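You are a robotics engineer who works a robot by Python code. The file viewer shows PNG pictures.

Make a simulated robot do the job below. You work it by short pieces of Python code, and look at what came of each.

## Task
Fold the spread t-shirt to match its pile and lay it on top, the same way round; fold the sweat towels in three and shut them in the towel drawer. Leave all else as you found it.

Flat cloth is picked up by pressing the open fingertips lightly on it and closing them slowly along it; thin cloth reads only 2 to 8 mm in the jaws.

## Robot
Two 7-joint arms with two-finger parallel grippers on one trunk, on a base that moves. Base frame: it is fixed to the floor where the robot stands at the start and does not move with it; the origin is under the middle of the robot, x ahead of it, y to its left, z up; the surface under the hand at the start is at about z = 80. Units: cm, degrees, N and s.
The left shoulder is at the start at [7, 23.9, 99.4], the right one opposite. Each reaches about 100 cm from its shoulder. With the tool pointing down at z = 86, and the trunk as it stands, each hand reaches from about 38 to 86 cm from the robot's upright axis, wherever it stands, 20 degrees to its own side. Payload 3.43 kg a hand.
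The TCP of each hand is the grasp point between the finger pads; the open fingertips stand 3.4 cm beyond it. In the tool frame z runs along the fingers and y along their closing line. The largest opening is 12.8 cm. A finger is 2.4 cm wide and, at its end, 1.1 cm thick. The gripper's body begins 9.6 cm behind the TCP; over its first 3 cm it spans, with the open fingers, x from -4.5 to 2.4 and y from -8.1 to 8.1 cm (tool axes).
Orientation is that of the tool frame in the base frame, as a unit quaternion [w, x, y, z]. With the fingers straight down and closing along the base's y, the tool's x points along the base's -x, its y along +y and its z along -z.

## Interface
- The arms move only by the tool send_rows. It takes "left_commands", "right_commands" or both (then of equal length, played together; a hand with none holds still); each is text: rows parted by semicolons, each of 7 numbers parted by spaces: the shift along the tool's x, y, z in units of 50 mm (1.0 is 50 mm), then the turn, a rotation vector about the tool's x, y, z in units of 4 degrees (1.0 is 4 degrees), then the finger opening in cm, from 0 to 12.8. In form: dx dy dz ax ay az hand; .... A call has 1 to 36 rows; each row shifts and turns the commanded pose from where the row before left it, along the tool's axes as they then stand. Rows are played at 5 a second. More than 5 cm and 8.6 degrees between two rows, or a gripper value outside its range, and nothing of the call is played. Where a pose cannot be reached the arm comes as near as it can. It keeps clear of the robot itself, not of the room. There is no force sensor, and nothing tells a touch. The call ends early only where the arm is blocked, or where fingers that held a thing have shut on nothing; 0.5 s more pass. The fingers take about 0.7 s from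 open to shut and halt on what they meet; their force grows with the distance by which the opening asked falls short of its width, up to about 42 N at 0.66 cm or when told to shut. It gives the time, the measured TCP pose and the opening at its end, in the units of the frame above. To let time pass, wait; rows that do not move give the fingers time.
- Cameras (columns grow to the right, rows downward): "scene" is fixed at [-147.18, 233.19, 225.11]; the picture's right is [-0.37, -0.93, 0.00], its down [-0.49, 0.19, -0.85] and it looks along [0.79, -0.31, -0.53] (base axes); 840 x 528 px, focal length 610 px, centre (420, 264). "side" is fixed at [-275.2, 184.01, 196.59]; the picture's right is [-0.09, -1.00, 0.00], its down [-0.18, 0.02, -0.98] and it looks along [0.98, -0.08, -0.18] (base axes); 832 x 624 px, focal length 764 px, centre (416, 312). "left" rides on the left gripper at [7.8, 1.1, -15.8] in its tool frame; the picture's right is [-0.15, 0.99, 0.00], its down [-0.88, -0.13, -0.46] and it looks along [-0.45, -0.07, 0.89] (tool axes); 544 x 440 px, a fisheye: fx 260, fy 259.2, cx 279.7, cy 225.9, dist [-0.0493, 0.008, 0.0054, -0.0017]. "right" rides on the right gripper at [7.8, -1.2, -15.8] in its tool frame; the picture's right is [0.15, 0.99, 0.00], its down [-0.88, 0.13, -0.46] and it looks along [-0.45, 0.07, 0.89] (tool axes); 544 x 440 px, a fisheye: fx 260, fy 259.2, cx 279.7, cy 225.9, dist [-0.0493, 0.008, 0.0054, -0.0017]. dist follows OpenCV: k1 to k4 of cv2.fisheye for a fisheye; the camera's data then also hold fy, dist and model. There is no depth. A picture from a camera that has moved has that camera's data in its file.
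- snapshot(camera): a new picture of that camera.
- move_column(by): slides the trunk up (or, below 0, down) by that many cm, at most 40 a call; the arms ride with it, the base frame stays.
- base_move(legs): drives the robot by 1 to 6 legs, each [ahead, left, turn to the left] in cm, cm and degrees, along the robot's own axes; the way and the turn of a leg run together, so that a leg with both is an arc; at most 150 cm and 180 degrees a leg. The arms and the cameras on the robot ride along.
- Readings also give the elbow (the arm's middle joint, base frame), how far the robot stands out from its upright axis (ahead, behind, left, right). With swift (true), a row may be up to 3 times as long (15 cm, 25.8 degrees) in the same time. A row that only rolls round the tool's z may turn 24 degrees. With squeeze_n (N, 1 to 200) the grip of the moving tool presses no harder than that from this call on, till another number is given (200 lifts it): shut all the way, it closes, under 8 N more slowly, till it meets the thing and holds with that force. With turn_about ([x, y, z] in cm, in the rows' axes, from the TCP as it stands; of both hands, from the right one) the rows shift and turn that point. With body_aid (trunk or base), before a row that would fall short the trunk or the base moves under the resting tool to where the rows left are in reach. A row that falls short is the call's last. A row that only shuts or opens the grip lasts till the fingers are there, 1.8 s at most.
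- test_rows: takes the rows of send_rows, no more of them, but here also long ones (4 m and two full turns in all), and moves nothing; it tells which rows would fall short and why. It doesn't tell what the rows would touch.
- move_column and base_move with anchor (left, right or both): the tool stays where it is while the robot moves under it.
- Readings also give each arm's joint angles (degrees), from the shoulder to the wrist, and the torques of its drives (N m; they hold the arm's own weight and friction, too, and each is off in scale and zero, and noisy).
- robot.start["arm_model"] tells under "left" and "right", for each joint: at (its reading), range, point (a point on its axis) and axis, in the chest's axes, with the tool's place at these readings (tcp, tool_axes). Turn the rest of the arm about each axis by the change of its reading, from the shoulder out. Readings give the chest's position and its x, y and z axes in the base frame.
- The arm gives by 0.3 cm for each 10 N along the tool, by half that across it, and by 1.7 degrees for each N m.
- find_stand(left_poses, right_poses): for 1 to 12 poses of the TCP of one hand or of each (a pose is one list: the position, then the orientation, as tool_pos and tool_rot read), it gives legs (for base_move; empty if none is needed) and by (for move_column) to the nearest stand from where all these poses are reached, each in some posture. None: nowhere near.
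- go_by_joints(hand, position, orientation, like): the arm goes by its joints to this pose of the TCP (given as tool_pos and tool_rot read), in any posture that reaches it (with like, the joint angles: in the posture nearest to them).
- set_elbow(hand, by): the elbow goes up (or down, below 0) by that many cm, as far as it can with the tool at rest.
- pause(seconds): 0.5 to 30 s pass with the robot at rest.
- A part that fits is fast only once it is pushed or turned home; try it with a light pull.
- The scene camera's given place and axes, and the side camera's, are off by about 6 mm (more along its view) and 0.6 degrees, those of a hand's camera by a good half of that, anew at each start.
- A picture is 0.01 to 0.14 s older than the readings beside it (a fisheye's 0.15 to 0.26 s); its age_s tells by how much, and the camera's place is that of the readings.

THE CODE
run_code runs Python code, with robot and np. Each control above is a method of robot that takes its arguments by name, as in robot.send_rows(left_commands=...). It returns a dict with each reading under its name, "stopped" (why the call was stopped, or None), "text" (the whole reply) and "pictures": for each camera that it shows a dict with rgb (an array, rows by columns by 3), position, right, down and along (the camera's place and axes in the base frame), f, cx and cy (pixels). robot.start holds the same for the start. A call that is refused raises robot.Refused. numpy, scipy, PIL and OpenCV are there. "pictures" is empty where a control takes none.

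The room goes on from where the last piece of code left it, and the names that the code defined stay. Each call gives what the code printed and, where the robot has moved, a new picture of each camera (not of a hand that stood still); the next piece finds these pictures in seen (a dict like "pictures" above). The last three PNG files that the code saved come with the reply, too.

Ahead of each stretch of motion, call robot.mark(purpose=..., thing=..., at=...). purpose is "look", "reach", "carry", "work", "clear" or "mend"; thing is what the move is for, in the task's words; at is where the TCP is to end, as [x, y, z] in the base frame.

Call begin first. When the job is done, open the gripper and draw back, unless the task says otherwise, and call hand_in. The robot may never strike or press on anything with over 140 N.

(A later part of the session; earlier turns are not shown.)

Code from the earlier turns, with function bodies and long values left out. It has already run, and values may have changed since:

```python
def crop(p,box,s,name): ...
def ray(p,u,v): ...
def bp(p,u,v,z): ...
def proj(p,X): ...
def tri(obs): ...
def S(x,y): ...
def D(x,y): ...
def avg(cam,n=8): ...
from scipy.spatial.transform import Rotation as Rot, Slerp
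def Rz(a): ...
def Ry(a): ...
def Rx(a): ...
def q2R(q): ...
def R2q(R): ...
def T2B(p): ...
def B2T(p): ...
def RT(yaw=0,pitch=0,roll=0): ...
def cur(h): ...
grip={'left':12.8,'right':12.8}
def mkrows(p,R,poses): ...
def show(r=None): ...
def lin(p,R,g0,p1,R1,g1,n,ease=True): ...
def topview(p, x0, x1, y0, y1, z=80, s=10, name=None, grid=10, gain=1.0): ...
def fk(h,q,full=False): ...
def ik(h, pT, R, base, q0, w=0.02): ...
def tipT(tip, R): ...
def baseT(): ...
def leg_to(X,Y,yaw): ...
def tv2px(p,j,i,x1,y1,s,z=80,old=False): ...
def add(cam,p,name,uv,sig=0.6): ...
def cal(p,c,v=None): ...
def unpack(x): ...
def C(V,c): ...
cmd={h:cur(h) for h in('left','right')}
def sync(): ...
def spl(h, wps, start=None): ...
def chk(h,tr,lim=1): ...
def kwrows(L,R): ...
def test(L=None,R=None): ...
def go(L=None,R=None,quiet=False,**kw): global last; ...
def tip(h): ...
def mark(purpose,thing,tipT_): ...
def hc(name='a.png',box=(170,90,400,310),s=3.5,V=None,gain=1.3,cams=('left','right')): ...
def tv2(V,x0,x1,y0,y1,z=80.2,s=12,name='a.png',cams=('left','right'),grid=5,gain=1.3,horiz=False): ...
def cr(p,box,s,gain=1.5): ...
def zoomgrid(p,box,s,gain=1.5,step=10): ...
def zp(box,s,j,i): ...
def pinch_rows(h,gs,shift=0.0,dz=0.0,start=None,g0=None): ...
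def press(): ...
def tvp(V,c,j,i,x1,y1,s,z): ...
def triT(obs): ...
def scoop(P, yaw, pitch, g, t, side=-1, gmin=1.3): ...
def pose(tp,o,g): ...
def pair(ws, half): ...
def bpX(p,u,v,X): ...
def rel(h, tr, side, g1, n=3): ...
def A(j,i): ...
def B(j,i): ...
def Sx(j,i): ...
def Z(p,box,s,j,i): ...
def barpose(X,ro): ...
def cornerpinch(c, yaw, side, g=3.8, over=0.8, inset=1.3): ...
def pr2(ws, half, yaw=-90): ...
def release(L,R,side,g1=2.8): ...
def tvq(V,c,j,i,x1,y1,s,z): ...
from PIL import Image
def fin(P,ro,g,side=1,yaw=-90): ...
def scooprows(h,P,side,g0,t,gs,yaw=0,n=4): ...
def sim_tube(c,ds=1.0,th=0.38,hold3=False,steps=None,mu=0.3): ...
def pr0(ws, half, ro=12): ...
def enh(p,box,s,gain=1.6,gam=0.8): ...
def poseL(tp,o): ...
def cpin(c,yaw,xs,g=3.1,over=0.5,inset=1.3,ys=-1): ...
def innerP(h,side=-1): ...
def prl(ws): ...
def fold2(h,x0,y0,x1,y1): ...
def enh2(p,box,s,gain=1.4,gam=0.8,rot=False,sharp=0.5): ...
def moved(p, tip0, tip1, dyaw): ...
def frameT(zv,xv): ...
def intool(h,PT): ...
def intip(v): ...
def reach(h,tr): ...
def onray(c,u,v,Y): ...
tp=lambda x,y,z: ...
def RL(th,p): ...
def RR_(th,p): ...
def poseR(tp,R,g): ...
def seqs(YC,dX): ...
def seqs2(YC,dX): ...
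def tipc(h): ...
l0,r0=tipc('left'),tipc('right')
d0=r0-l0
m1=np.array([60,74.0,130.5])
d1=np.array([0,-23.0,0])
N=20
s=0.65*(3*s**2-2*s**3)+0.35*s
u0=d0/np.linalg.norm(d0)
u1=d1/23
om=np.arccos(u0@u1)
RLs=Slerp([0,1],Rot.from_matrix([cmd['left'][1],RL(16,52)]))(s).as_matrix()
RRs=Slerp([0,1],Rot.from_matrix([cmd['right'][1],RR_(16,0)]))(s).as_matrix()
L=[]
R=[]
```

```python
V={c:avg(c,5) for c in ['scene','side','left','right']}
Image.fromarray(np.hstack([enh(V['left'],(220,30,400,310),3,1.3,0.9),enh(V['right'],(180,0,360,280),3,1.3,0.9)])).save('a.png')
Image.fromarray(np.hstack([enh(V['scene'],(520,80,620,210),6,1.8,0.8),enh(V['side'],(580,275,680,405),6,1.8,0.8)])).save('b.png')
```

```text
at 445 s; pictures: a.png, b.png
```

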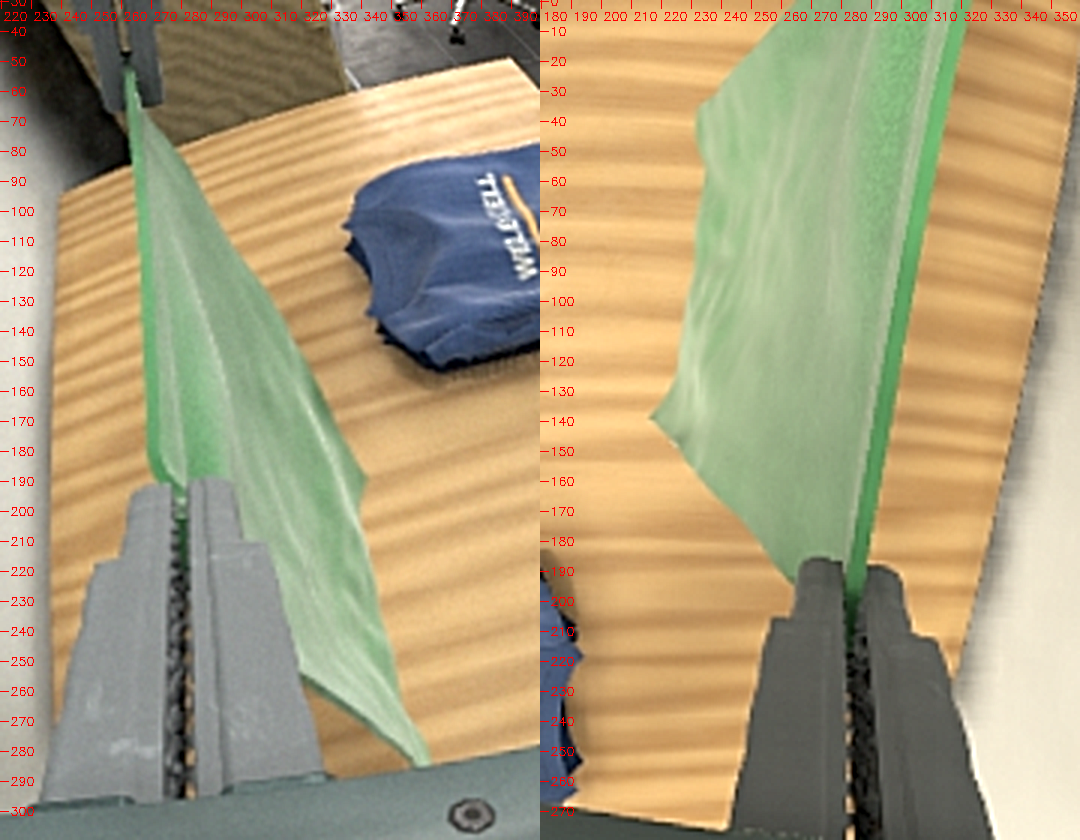

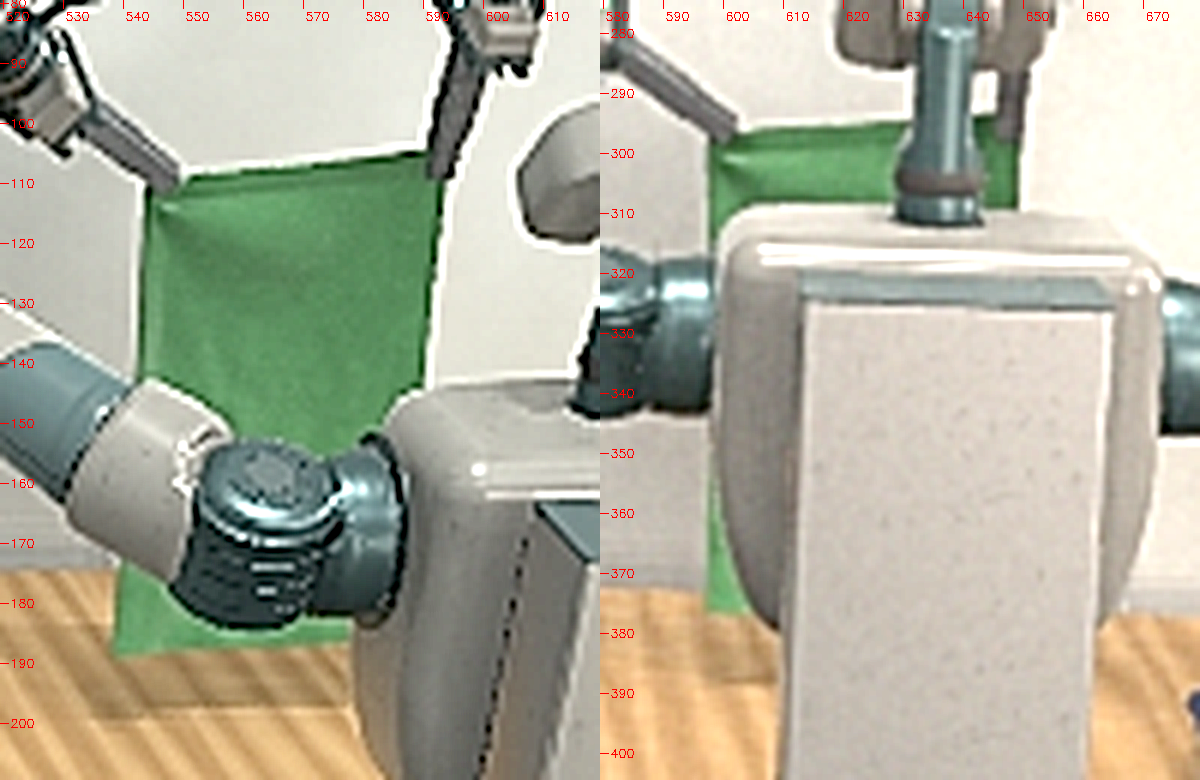

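```python
cl,cr_,cs,cd=[C(V,c) for c in('left','right','scene','side')]
print('R bottom',triT([(cl,341.5,190),(cr_,216,138.5)]))
print('L bottom',triT([(cr_,231,36),(cs,538,189),(cd,597,376.5)]), triT([(cl,363,288),(cs,538,189),(cd,597,376.5)]), triT([(cl,363,288),(cr_,231,36)]))
for nm,c,pts in(('scene',cs,[(548,108.5),(590,104.5),(544,111),(593,109)]),('side',cd,[(602,296.5),(645,293.5),(597.5,298),(649,298)])):
    print(nm,[bpX(c,u,v,46).round(1) for u,v in pts], proj(c,T2B(tip('left'))).round(1),proj(c,T2B(tip('right'))).round(1))
```

```text
R bottom (array([43.1, 77. , 88.6]), array([0.19, 0.19]))
L bottom (array([ 43.3, 102.9,  87.7]), array([0.4 , 0.28, 0.37])) (array([ 42.5, 103.1,  88. ]), array([0.16, 0.27, 0.18])) (array([ 42.9, 102.7,  86.7]), array([0.36, 0.36]))
scene [array([ 46. , 102.4, 130.6]), array([ 46. ,  80.7, 132.3]), array([ 46. , 104.3, 129.4]), array([ 46. ,  78.8, 130. ])] [548. 109.] [592.1 107.9]
side [array([ 46. , 102.1, 130.4]), array([ 46. ,  80.7, 132.6]), array([ 46. , 104.4, 129.5]), array([ 46. ,  78.6, 130.3])] [601.4 296.4] [647.5 297.5]
at 445 s; pictures: none, as the robot has not moved
```

```python
YL,YR=102.4,79.4
def pg(ws):
    # ws: rows,(X,z) of right tip,(dX,dz) of left from it,lean,left tilt,opening
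    L=[(n,(c[0]+d[0],YL,c[1]+d[1]),RL(th,p),g) for n,c,d,th,p,g in ws];R=[(n,(c[0],YR,c[1]),RR_(th,0),g) for n,c,d,th,p,g in ws]
    return spl('left',L),spl('right',R)
L,R=pg([(9,(55.5,124.0),(0,1.1),20,54,0),(3,(53,122.2),(0,1.1),20,54,0),(5,(46,118.6),(0,1.1),17,54,0),(14,(21.6,94.2),(0,1.1),0,50,0)])
if test(L,R):
    mark('work','green sweat towel',(21.6,90.9,94.5)); go(L,R)
    V={c:avg(c,4) for c in ['scene','left','right']}
    tv2(V,10,62,70,112,80.3,14,'a.png',horiz=True)
```

```text
left 31 rows, max step [3.  1.2]
right 31 rows, max step [3.  1.2]
every row is in reach
left tip [ 21.6  102.33  95.31] err [-0.01 -0.07  0.  ] rot err [-0.2 -0.2  0. ] open 0.26 q [88.8, 62.5, -110.9, 124.9, 115.3, -31.1, 128.2] tq [18.57, -0.93, 8.46, 1.84, 0.3, 0.43, 0.03]
right tip [21.6  79.29 94.24] err [ 0.   -0.1   0.04] rot err [-0.1  0.1  0. ] open 0.33 q [110.8, 25.9, -122.6, 125.9, -87.6, 60.7, 4.0] tq [23.31, -0.18, 8.46, -1.14, -0.18, 0.27, 0.18]
at 453 s; pictures: scene, right, left, side, a.png
```

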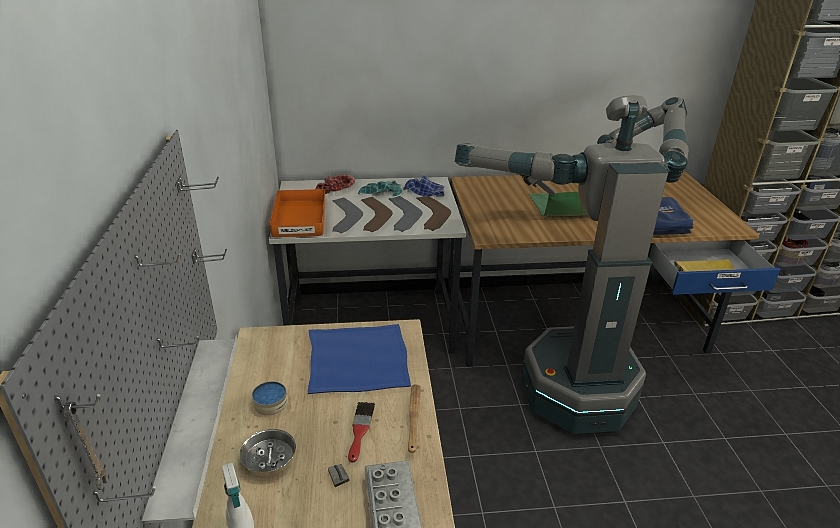

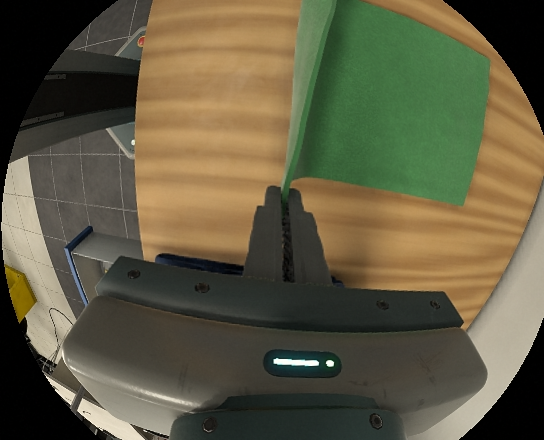

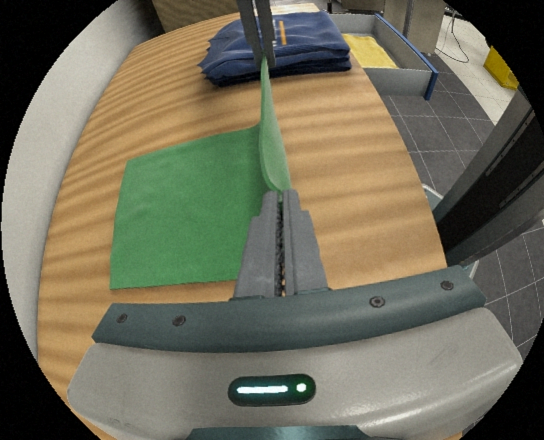

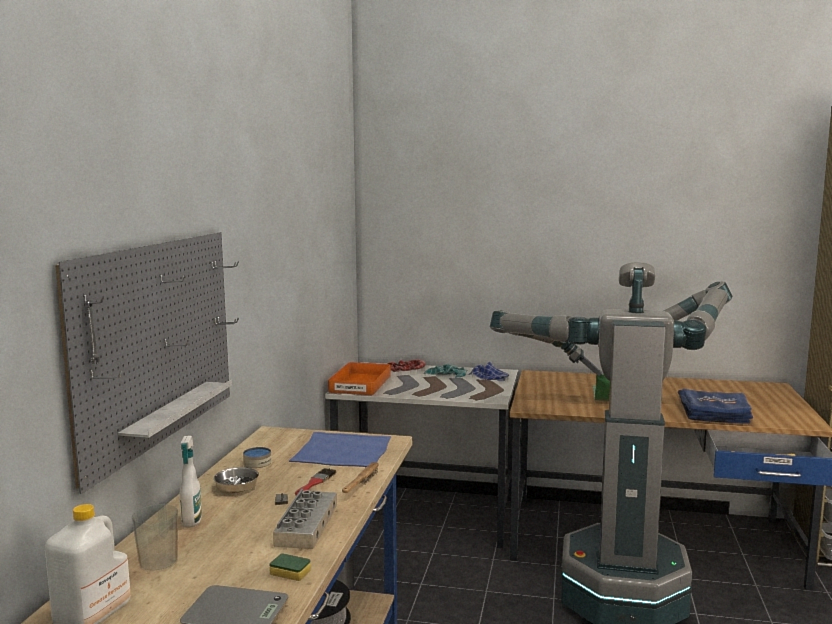

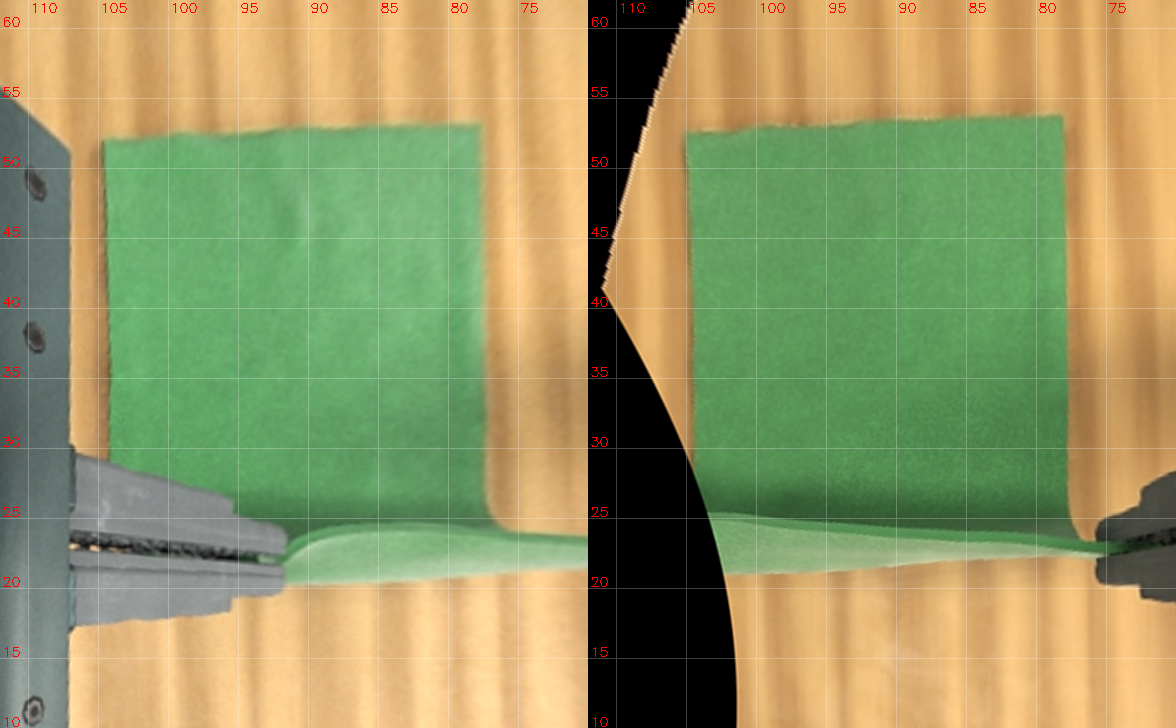

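```python
L,R=pg([(6,(27.5,89.7),(0,0.4),-16,46,0),(7,(34.5,82.4),(0,0.1),-37,42,0)])
L1=rel('left',L,-1,2.8);R1=rel('right',R,+1,2.8)
tpos=lambda e:B2T(e[0]+3.4*e[1][:,2])
tl,tr_=tpos(L1[-1]),tpos(R1[-1]);print(tl,tr_)
L+= [L[-1]]+L1+[L1[-1]]; R+=[R[-1]]+R1+[R1[-1]]
g0=dict(grip); grip['left']=grip['right']=2.8
L+=spl('left',[(5,tl+[4.3,2.0,2.2],RL(-35,40),2.8),(7,(45.5,103.8,90),RL(-8,8),3.4)],start=L[-1][:2])
R+=spl('right',[(5,tr_+[4.5,0,2.2],RR_(-35,0),2.8),(7,(46,79.2,90),RR_(-8,0),3.4)],start=R[-1][:2])
grip.update(g0)
test(L,R)
```

```text
[ 33.66143271 102.4         83.13190577] [33.66143271 79.4        83.03190577]
left 30 rows, max step [1.9 5.9]
right 30 rows, max step [1.9 3.9]
every row is in reach
at 453 s; pictures: scene, side
```

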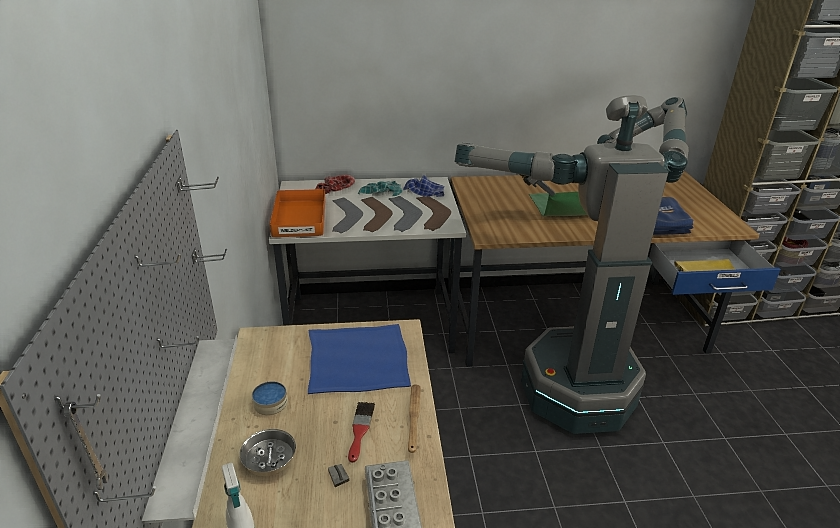

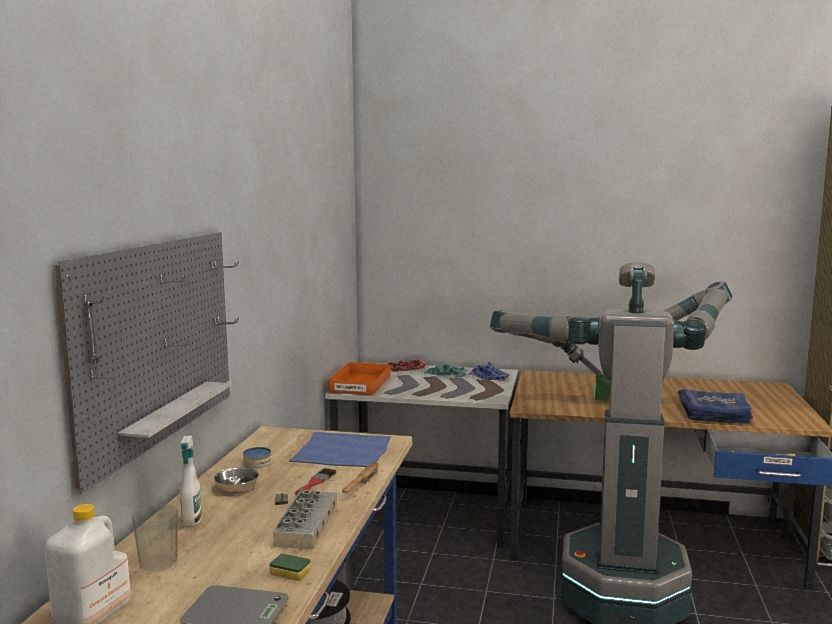

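```python
mark('work','green sweat towel',(34.5,90.9,82.4)); go(L[:13],R[:13])
V={c:avg(c,4) for c in ['scene','left','right']}
tv2(V,10,62,70,112,80.6,14,'a.png',horiz=True)
```

```text
left tip [ 34.62 102.29  82.53] err [ 0.1  -0.11  0.04] rot err [ 0.1 -0.2  0.1] open 0.26 q [73.3, 31.4, -102.6, 60.7, 142.8, -76.4, 116.1] tq [29.53, 1.38, 6.87, 0.14, 0.49, -0.53, 0.02]
right tip [34.56 79.25 82.37] err [ 0.05 -0.14 -0.03] rot err [-0.3 -0.1 -0.1] open 0.33 q [82.5, 8.4, -117.0, 48.6, -54.4, 94.1, -55.3] tq [31.15, 0.54, 7.01, -1.79, -0.06, 1.02, 0.09]
at 457 s; pictures: scene, right, left, side, a.png
```

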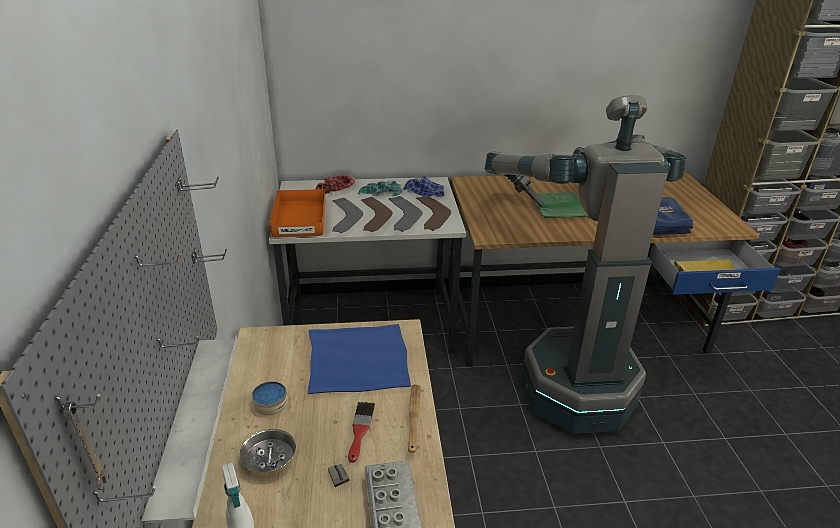

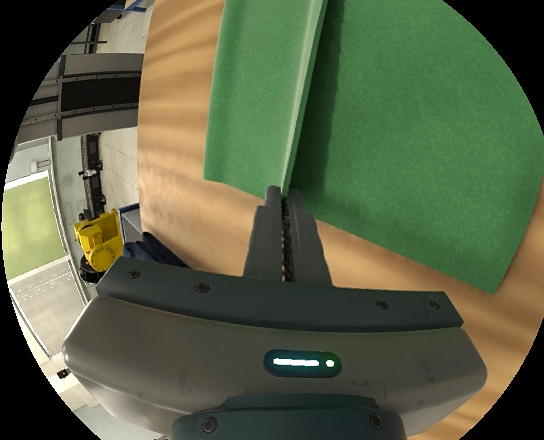

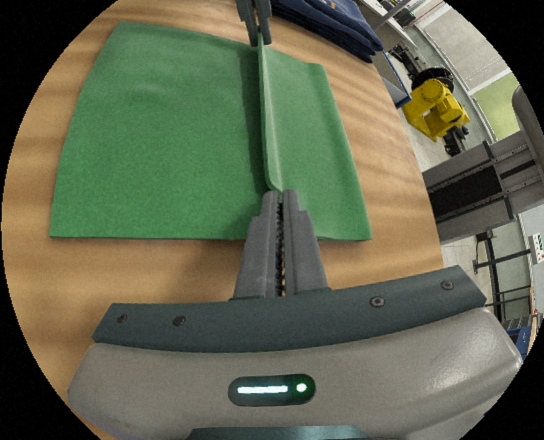

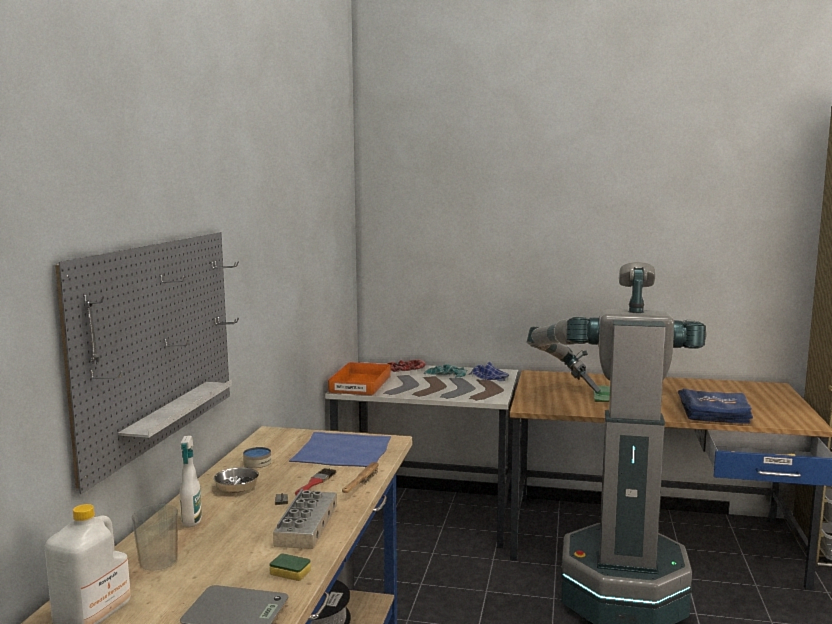

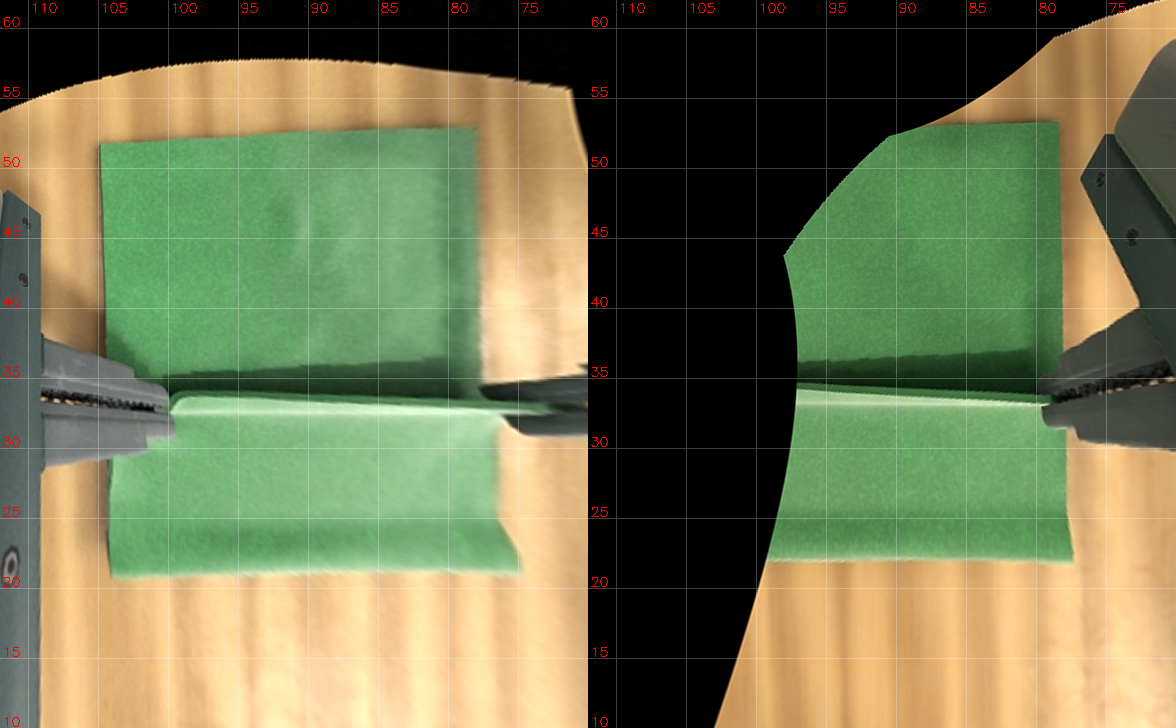

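```python
mark('clear','green sweat towel',(46,91,90)); go(L[14:],R[14:])
V={c:avg(c,5) for c in ['scene','left','right']}
tv2(V,15,60,70,112,80.4,16,'a.png',horiz=True)
```

```text
left tip [ 45.55 103.68  90.05] err [ 0.04 -0.12  0.06] rot err [ 0.  -0.2 -0.1] open 3.36 q [94.8, 21.6, -114.8, 67.9, 115.0, -71.0, 129.5] tq [32.74, -0.85, 7.35, -1.68, 0.04, 0.08, -0.05]
right tip [46.01 79.01 89.98] err [-0.01 -0.17 -0.02] rot err [-0.4 -0.3  0.1] open 3.43 q [96.1, 13.3, -118.7, 63.5, -66.2, 74.3, -46.7] tq [32.34, 0.79, 8.54, -2.4, -0.04, 0.24, 0.14]
at 461 s; pictures: scene, right, left, side, a.png
```

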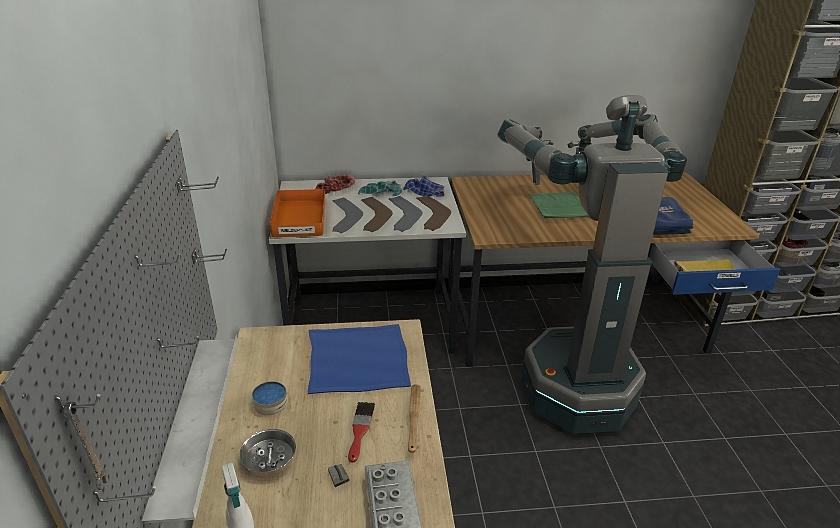

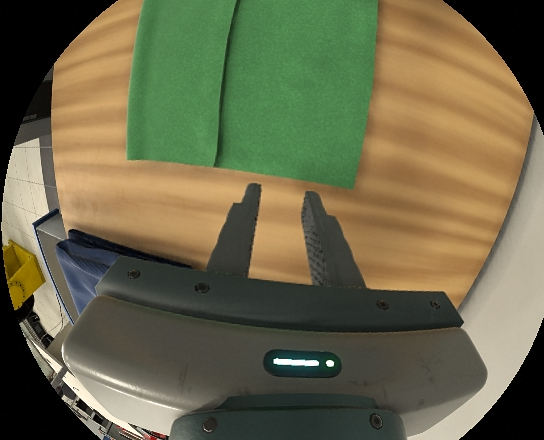

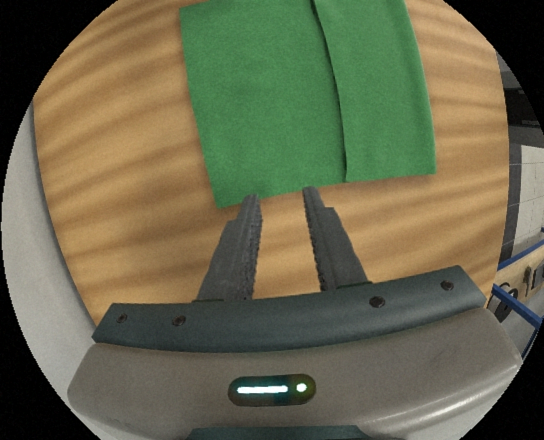

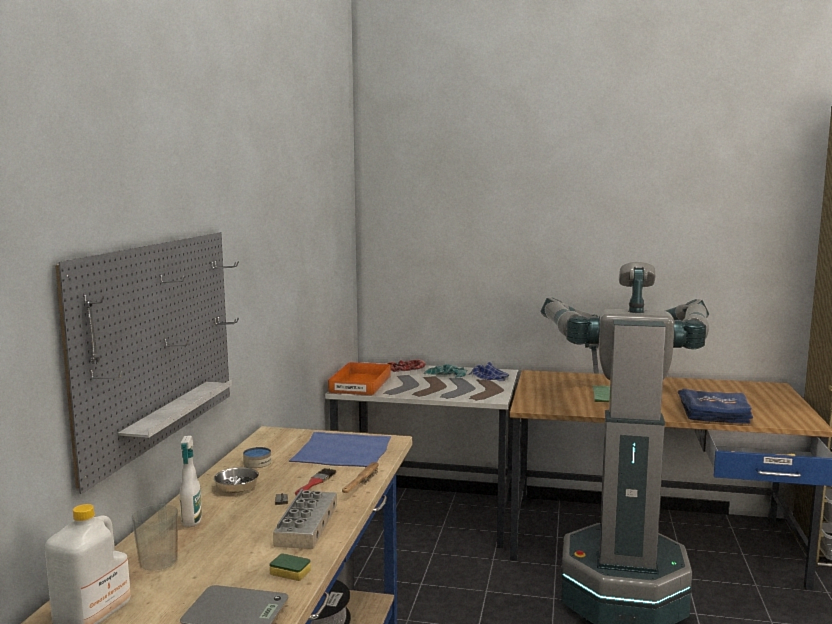

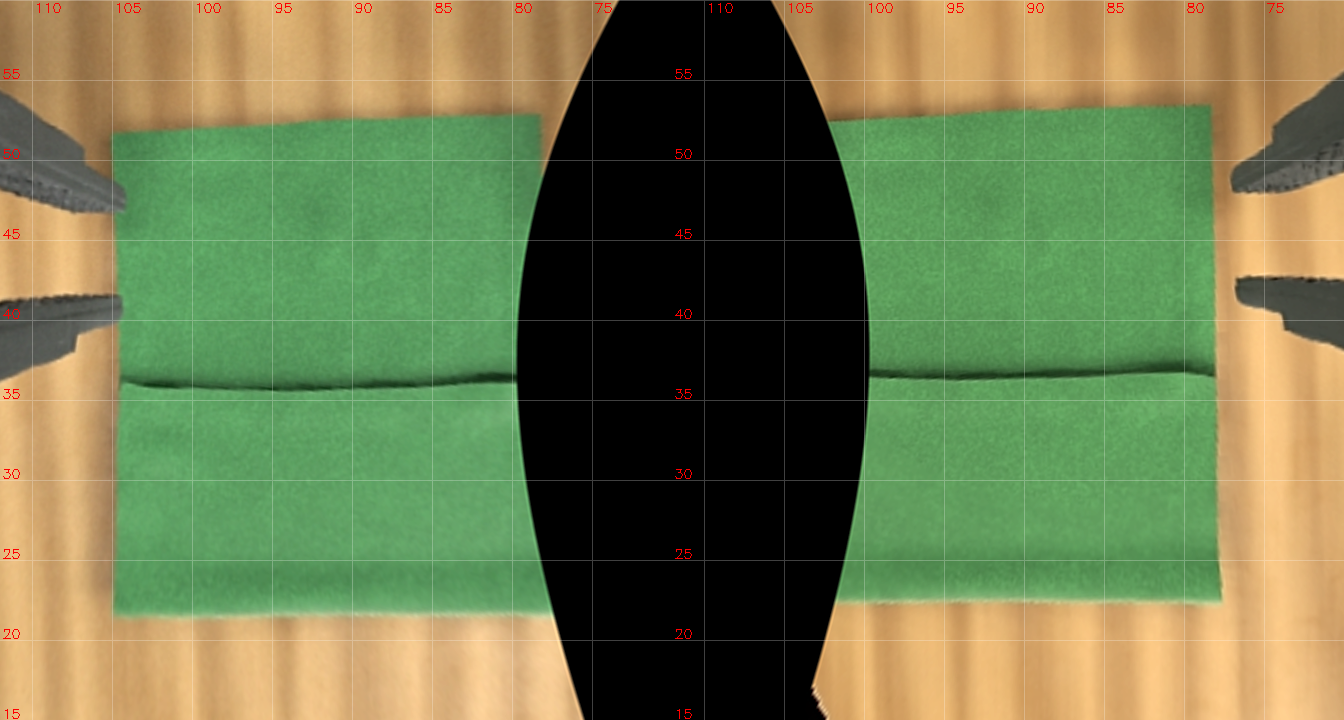

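```python
def scoop2(h,P,side,g0,t,gs,yaw,n=6,up=2.5):
    tp,o=scoop(P,yaw,0,g0,t,side); tr=spl(h,[(n,tp+[0,0,up],o,g0),(4,tp,o,g0)]); tr.append(tr[-1])
    lag=[g0]+list(gs[:-1])
    for g,l in zip(gs,lag):
        tp,o=scoop(P,yaw,0,max(0.5*(g+l),1.3),t,side); tr.append(pose(tp,o,g))
    return tr
gs=[3.1,2.6,2.1,1.6,1.1,0,0]
L=scoop2('left',(49.05,103.55,80.1),+1,3.6,0.35,gs,90); R=scoop2('right',(50.4,79.6,80.1),-1,3.6,0.35,gs,-90)
print([tpos(e).round(2).tolist() for e in L[8::3]],[tpos(e).round(2).tolist() for e in R[8::3]])
if test(L,R):
    mark('reach','green sweat towel',(50.4,91.5,80.1)); go(L,R)
    V={c:avg(c,3) for c in ['left','right']}
    Image.fromarray(np.hstack([enh(V['left'],(200,110,360,270),4,1.3,0.9),enh(V['right'],(200,110,360,270),4,1.3,0.9)])).save('a.png')
```

```text
[[50.85, 103.55, 80.34], [50.72, 103.55, 79.97], [49.97, 103.55, 79.99], [49.69, 103.55, 80.01]] [[52.2, 79.6, 80.34], [52.07, 79.6, 79.97], [51.32, 79.6, 79.99], [51.04, 79.6, 80.01]]
left 18 rows, max step [1.9 1.9]
right 18 rows, max step [2.  1.4]
every row is in reach
left tip [ 49.88 103.36  80.33] err [ 0.17 -0.19  0.33] rot err [-0.  -0.4 -0.2] open 0.42 q [83.8, 8.0, -116.5, 41.0, 111.2, -74.3, 119.5] tq [30.15, -1.83, 3.82, -1.36, 0.0, -0.3, -0.02]
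right tip [51.41 79.43 80.3 ] err [ 0.36 -0.16  0.29] rot err [-0.2  0.  -0.2] open 0.39 q [81.1, -0.3, -116.6, 25.3, -66.1, 78.2, -66.5] tq [28.79, -0.53, 4.3, -2.21, -0.04, 0.49, 0.06]
at 465 s; pictures: scene, right, left, side, a.png
```

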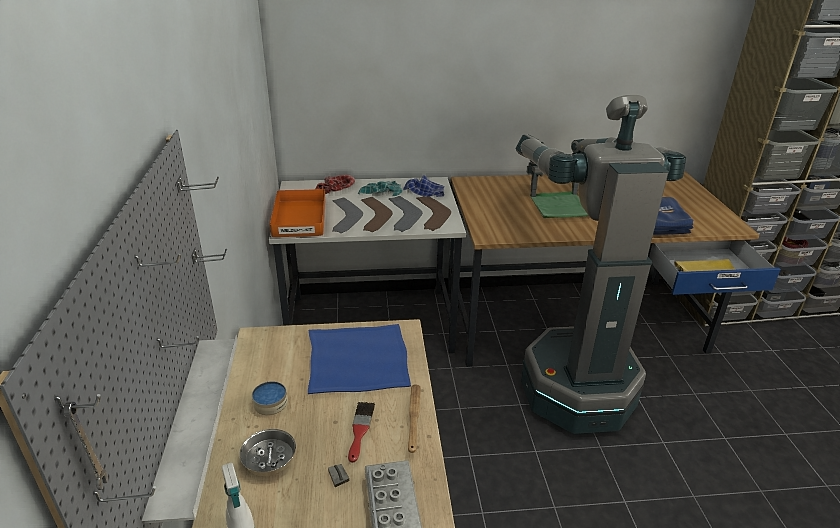

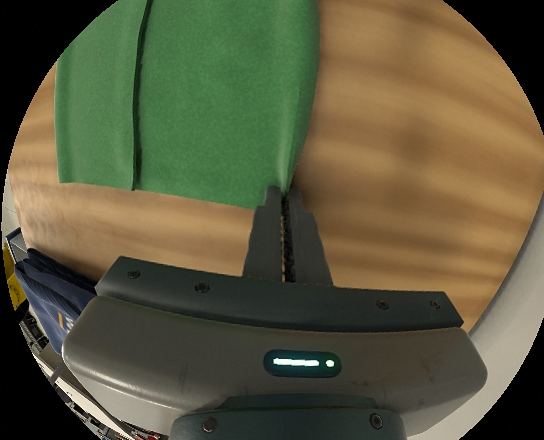

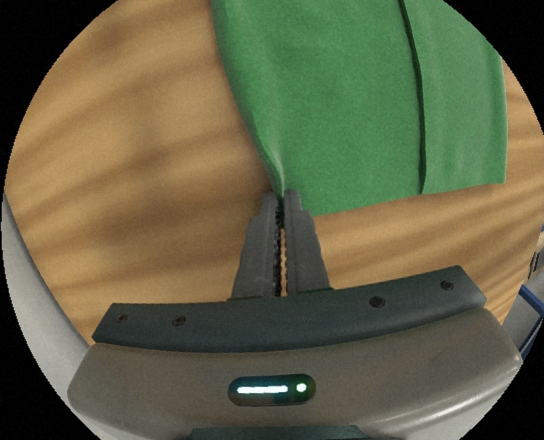

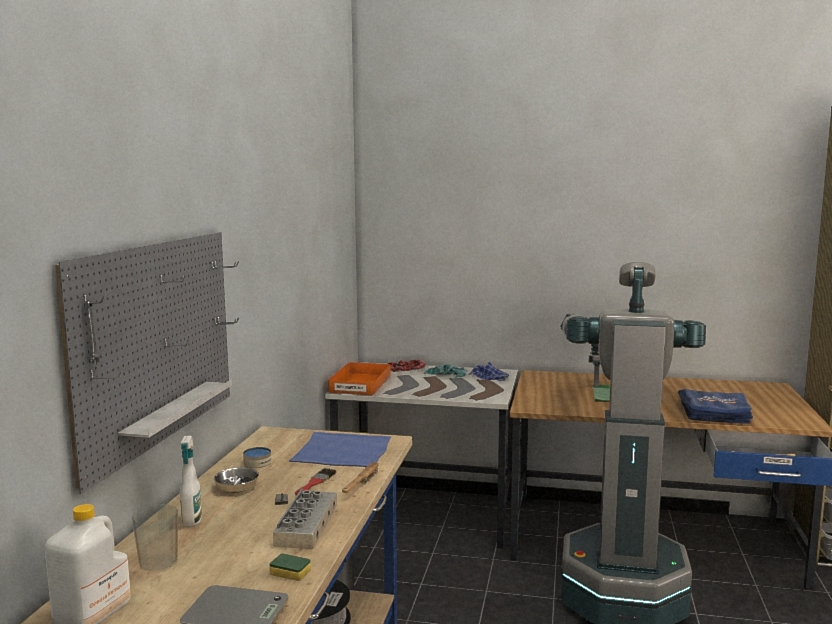

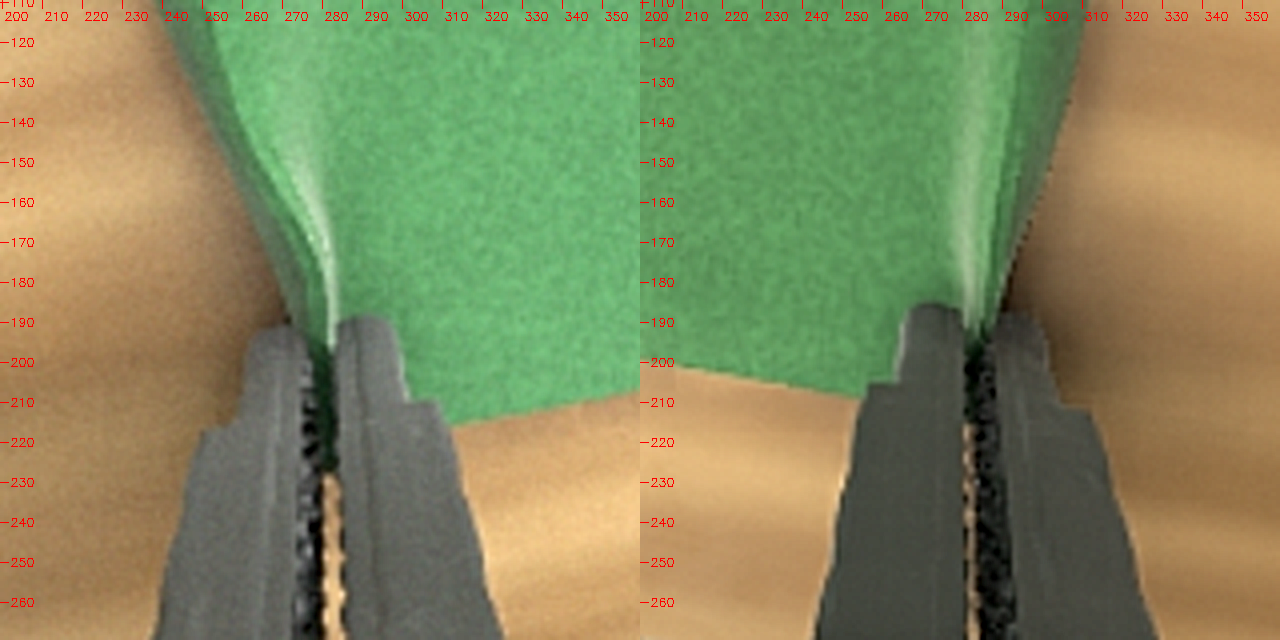

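```python
def fold3(h,x0,y0,x1,y1):
    f=lambda s:(x0+(x1-x0)*s,y0+(y1-y0)*s); yw,sg=(90,-1) if h=='left' else (-90,1)
    return spl(h,[(4,(*f(0.16),85.5),(yw,0,2*sg),0),(4,(*f(0.47),89.6),(yw,0,18*sg),0),(4,(*f(0.8),87.0),(yw,0,34*sg),0),(4,(*f(1),83.0),(yw,0,42*sg),0)])
L=fold3('left',49.7,103.55,25.4,103.35);R=fold3('right',51.05,79.6,25.5,79.45)
L1=rel('left',L,+1,2.6);R1=rel('right',R,-1,2.6)
tl,tr_=tpos(L1[-1]),tpos(R1[-1]);print(tl,tr_)
L2=L1+[L1[-1]]; R2=R1+[R1[-1]]
g0=dict(grip); grip['left']=grip['right']=2.6
L2+=spl('left',[(4,tl+[-3.6,0,0.3],(90,0,-32),2.6),(4,tl+[-3.6,0,5],(78,0,-18),3),(8,(28,102.5,91),(20,0,-8),3.9)],start=L2[-1][:2])
R2+=spl('right',[(4,tr_+[-3.6,0,0.3],(-90,0,32),2.6),(4,tr_+[-3.6,0,5],(-78,0,18),3),(8,(28,80,91),(-20,0,8),3.9)],start=R2[-1][:2])
grip.update(g0)
test(L+L2,R+R2)
```

```text
[ 26.10598758 103.35        83.63567408] [26.20598758 79.45       83.63567408]
left 36 rows, max step [2.5 9.1]
right 36 rows, max step [2.6 9.1]
every row is in reach
at 465 s; pictures: scene, side
```

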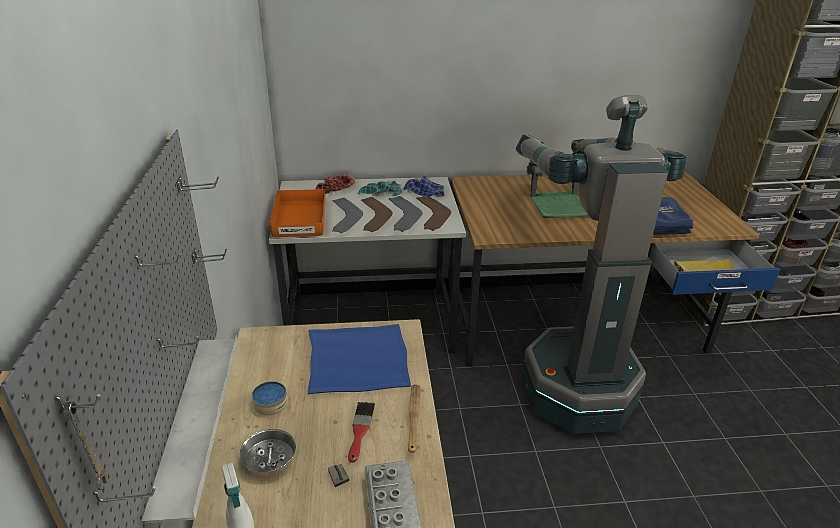

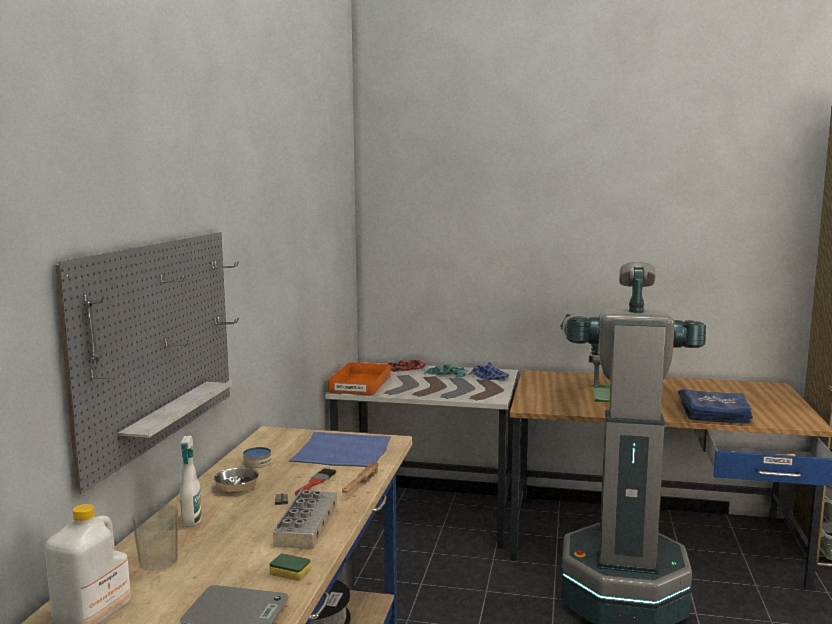

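```python
mark('work','green sweat towel',(25.5,91.4,83)); go(L,R)
V={c:avg(c,4) for c in ['left','right']}
tv2(V,15,50,70,112,81.0,16,'a.png',horiz=True)
```

```text
left tip [ 25.58 103.3   82.96] err [ 0.18 -0.05 -0.04] rot err [-0.1  0.  -0.1] open 0.4 q [34.2, 35.4, -73.0, 137.3, 2.0, -101.0, 166.5] tq [14.98, 2.62, 5.35, 6.76, -0.97, 0.09, -0.09]
right tip [25.42 79.28 82.98] err [-0.07 -0.16 -0.01] rot err [-0.1  0.2  0.1] open 0.38 q [85.8, 18.1, -133.8, 135.8, -159.7, 92.6, 45.4] tq [22.31, 0.88, 7.33, 3.65, -0.81, 0.78, 0.18]
at 470 s; pictures: scene, right, left, side, a.png
```

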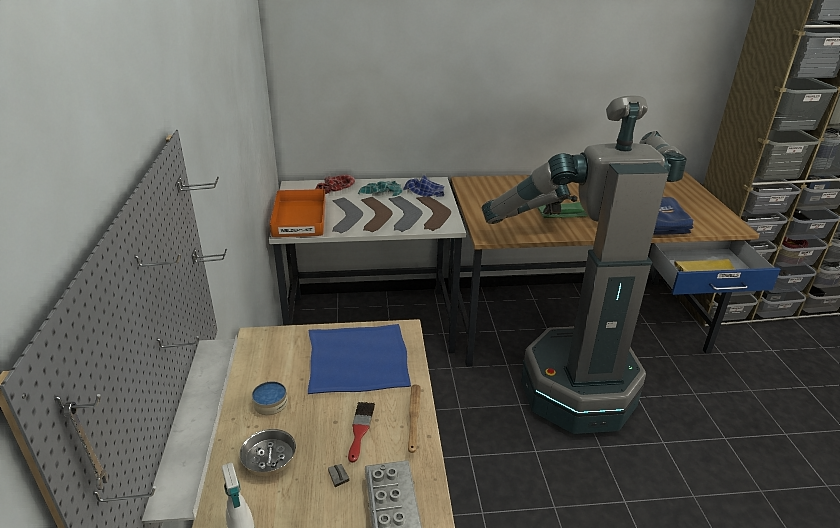

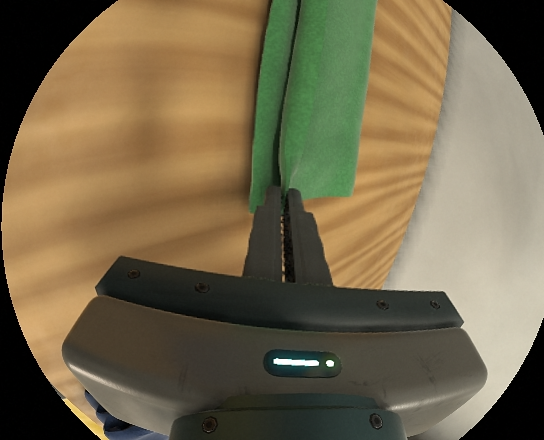

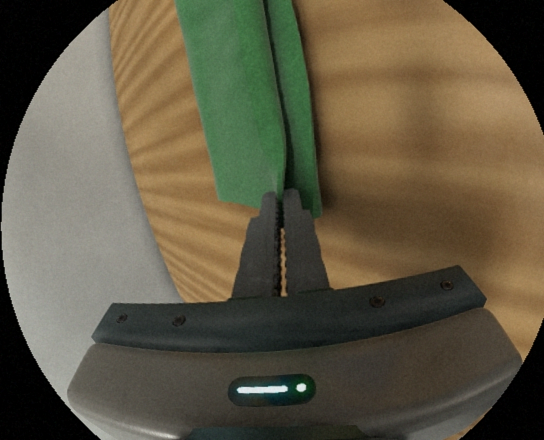

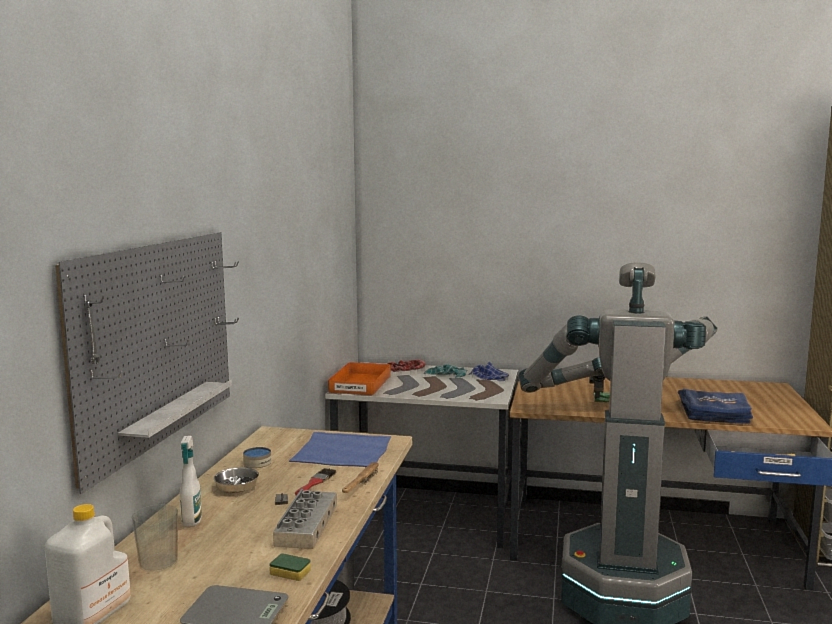

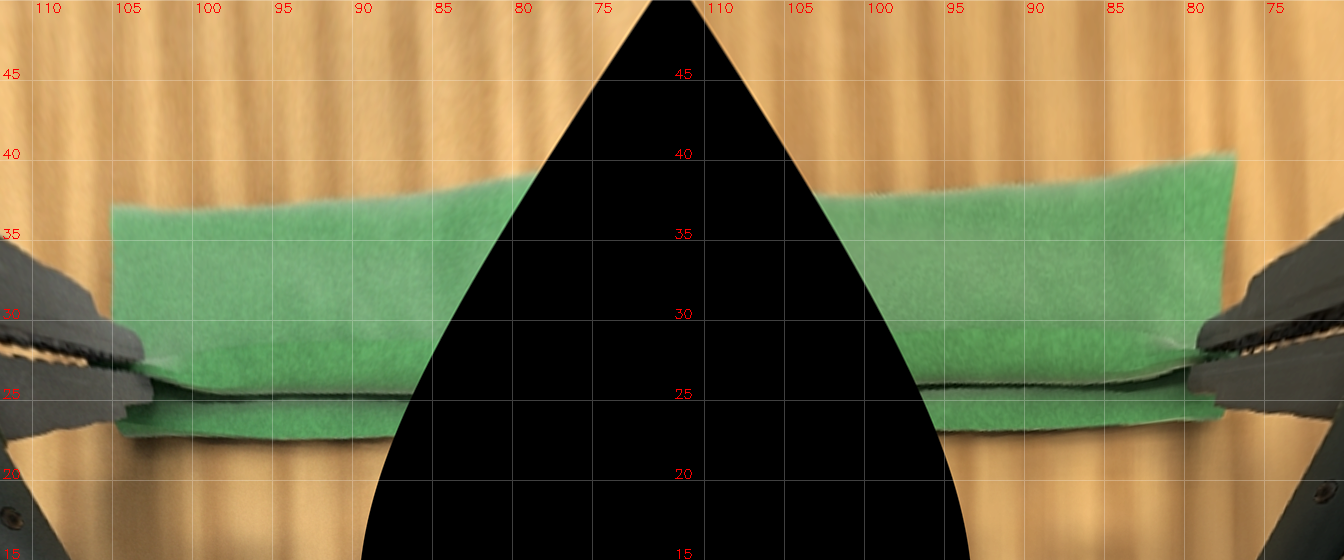

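```python
show()
L=[(*cmd['left'],0)];R=[(*cmd['right'],0)]
L1=rel('left',L,+1,2.6);R1=rel('right',R,-1,2.6)
tl,tr_=tpos(L1[-1]),tpos(R1[-1])
L2=L1+[L1[-1]]; R2=R1+[R1[-1]]
g0=dict(grip); grip['left']=grip['right']=2.6
L2+=spl('left',[(4,tl+[-3.6,0,0.3],(90,0,-32),2.6),(4,tl+[-3.4,0,4.5],(76,3,-19),3),(12,(30,103.6,90),(0,0,-8),3.9)],start=L2[-1][:2])
R2+=spl('right',[(4,tr_+[-3.6,0,0.3],(-90,0,32),2.6),(4,tr_+[-3.4,0,4.5],(-76,3,19),3),(12,(30.3,79,90),(0,0,8),3.9)],start=R2[-1][:2])
grip.update(g0)
ok=test(L2,R2)
```

```text
left T [ 23.3  103.3   85.49] ypr [ 89.9  -0.1 -42. ] open 0.4 q [34.2, 35.4, -73.0, 137.3, 2.0, -101.0, 166.5] elbT [  4. 136.  95.]
right T [23.16 79.29 85.52] ypr [-89.9   0.2  41.8] open 0.38 q [85.8, 18.1, -133.8, 135.8, -159.7, 92.6, 45.4] elbT [ 23.  55. 120.]
t 470.1 stopped None baseT [-25.   89.6] 0.1 chest z 125.23
left 24 rows, max step [1.4 7.8]
right 24 rows, max step [1.4 7.8]
every row is in reach
at 470 s; pictures: scene, side
```

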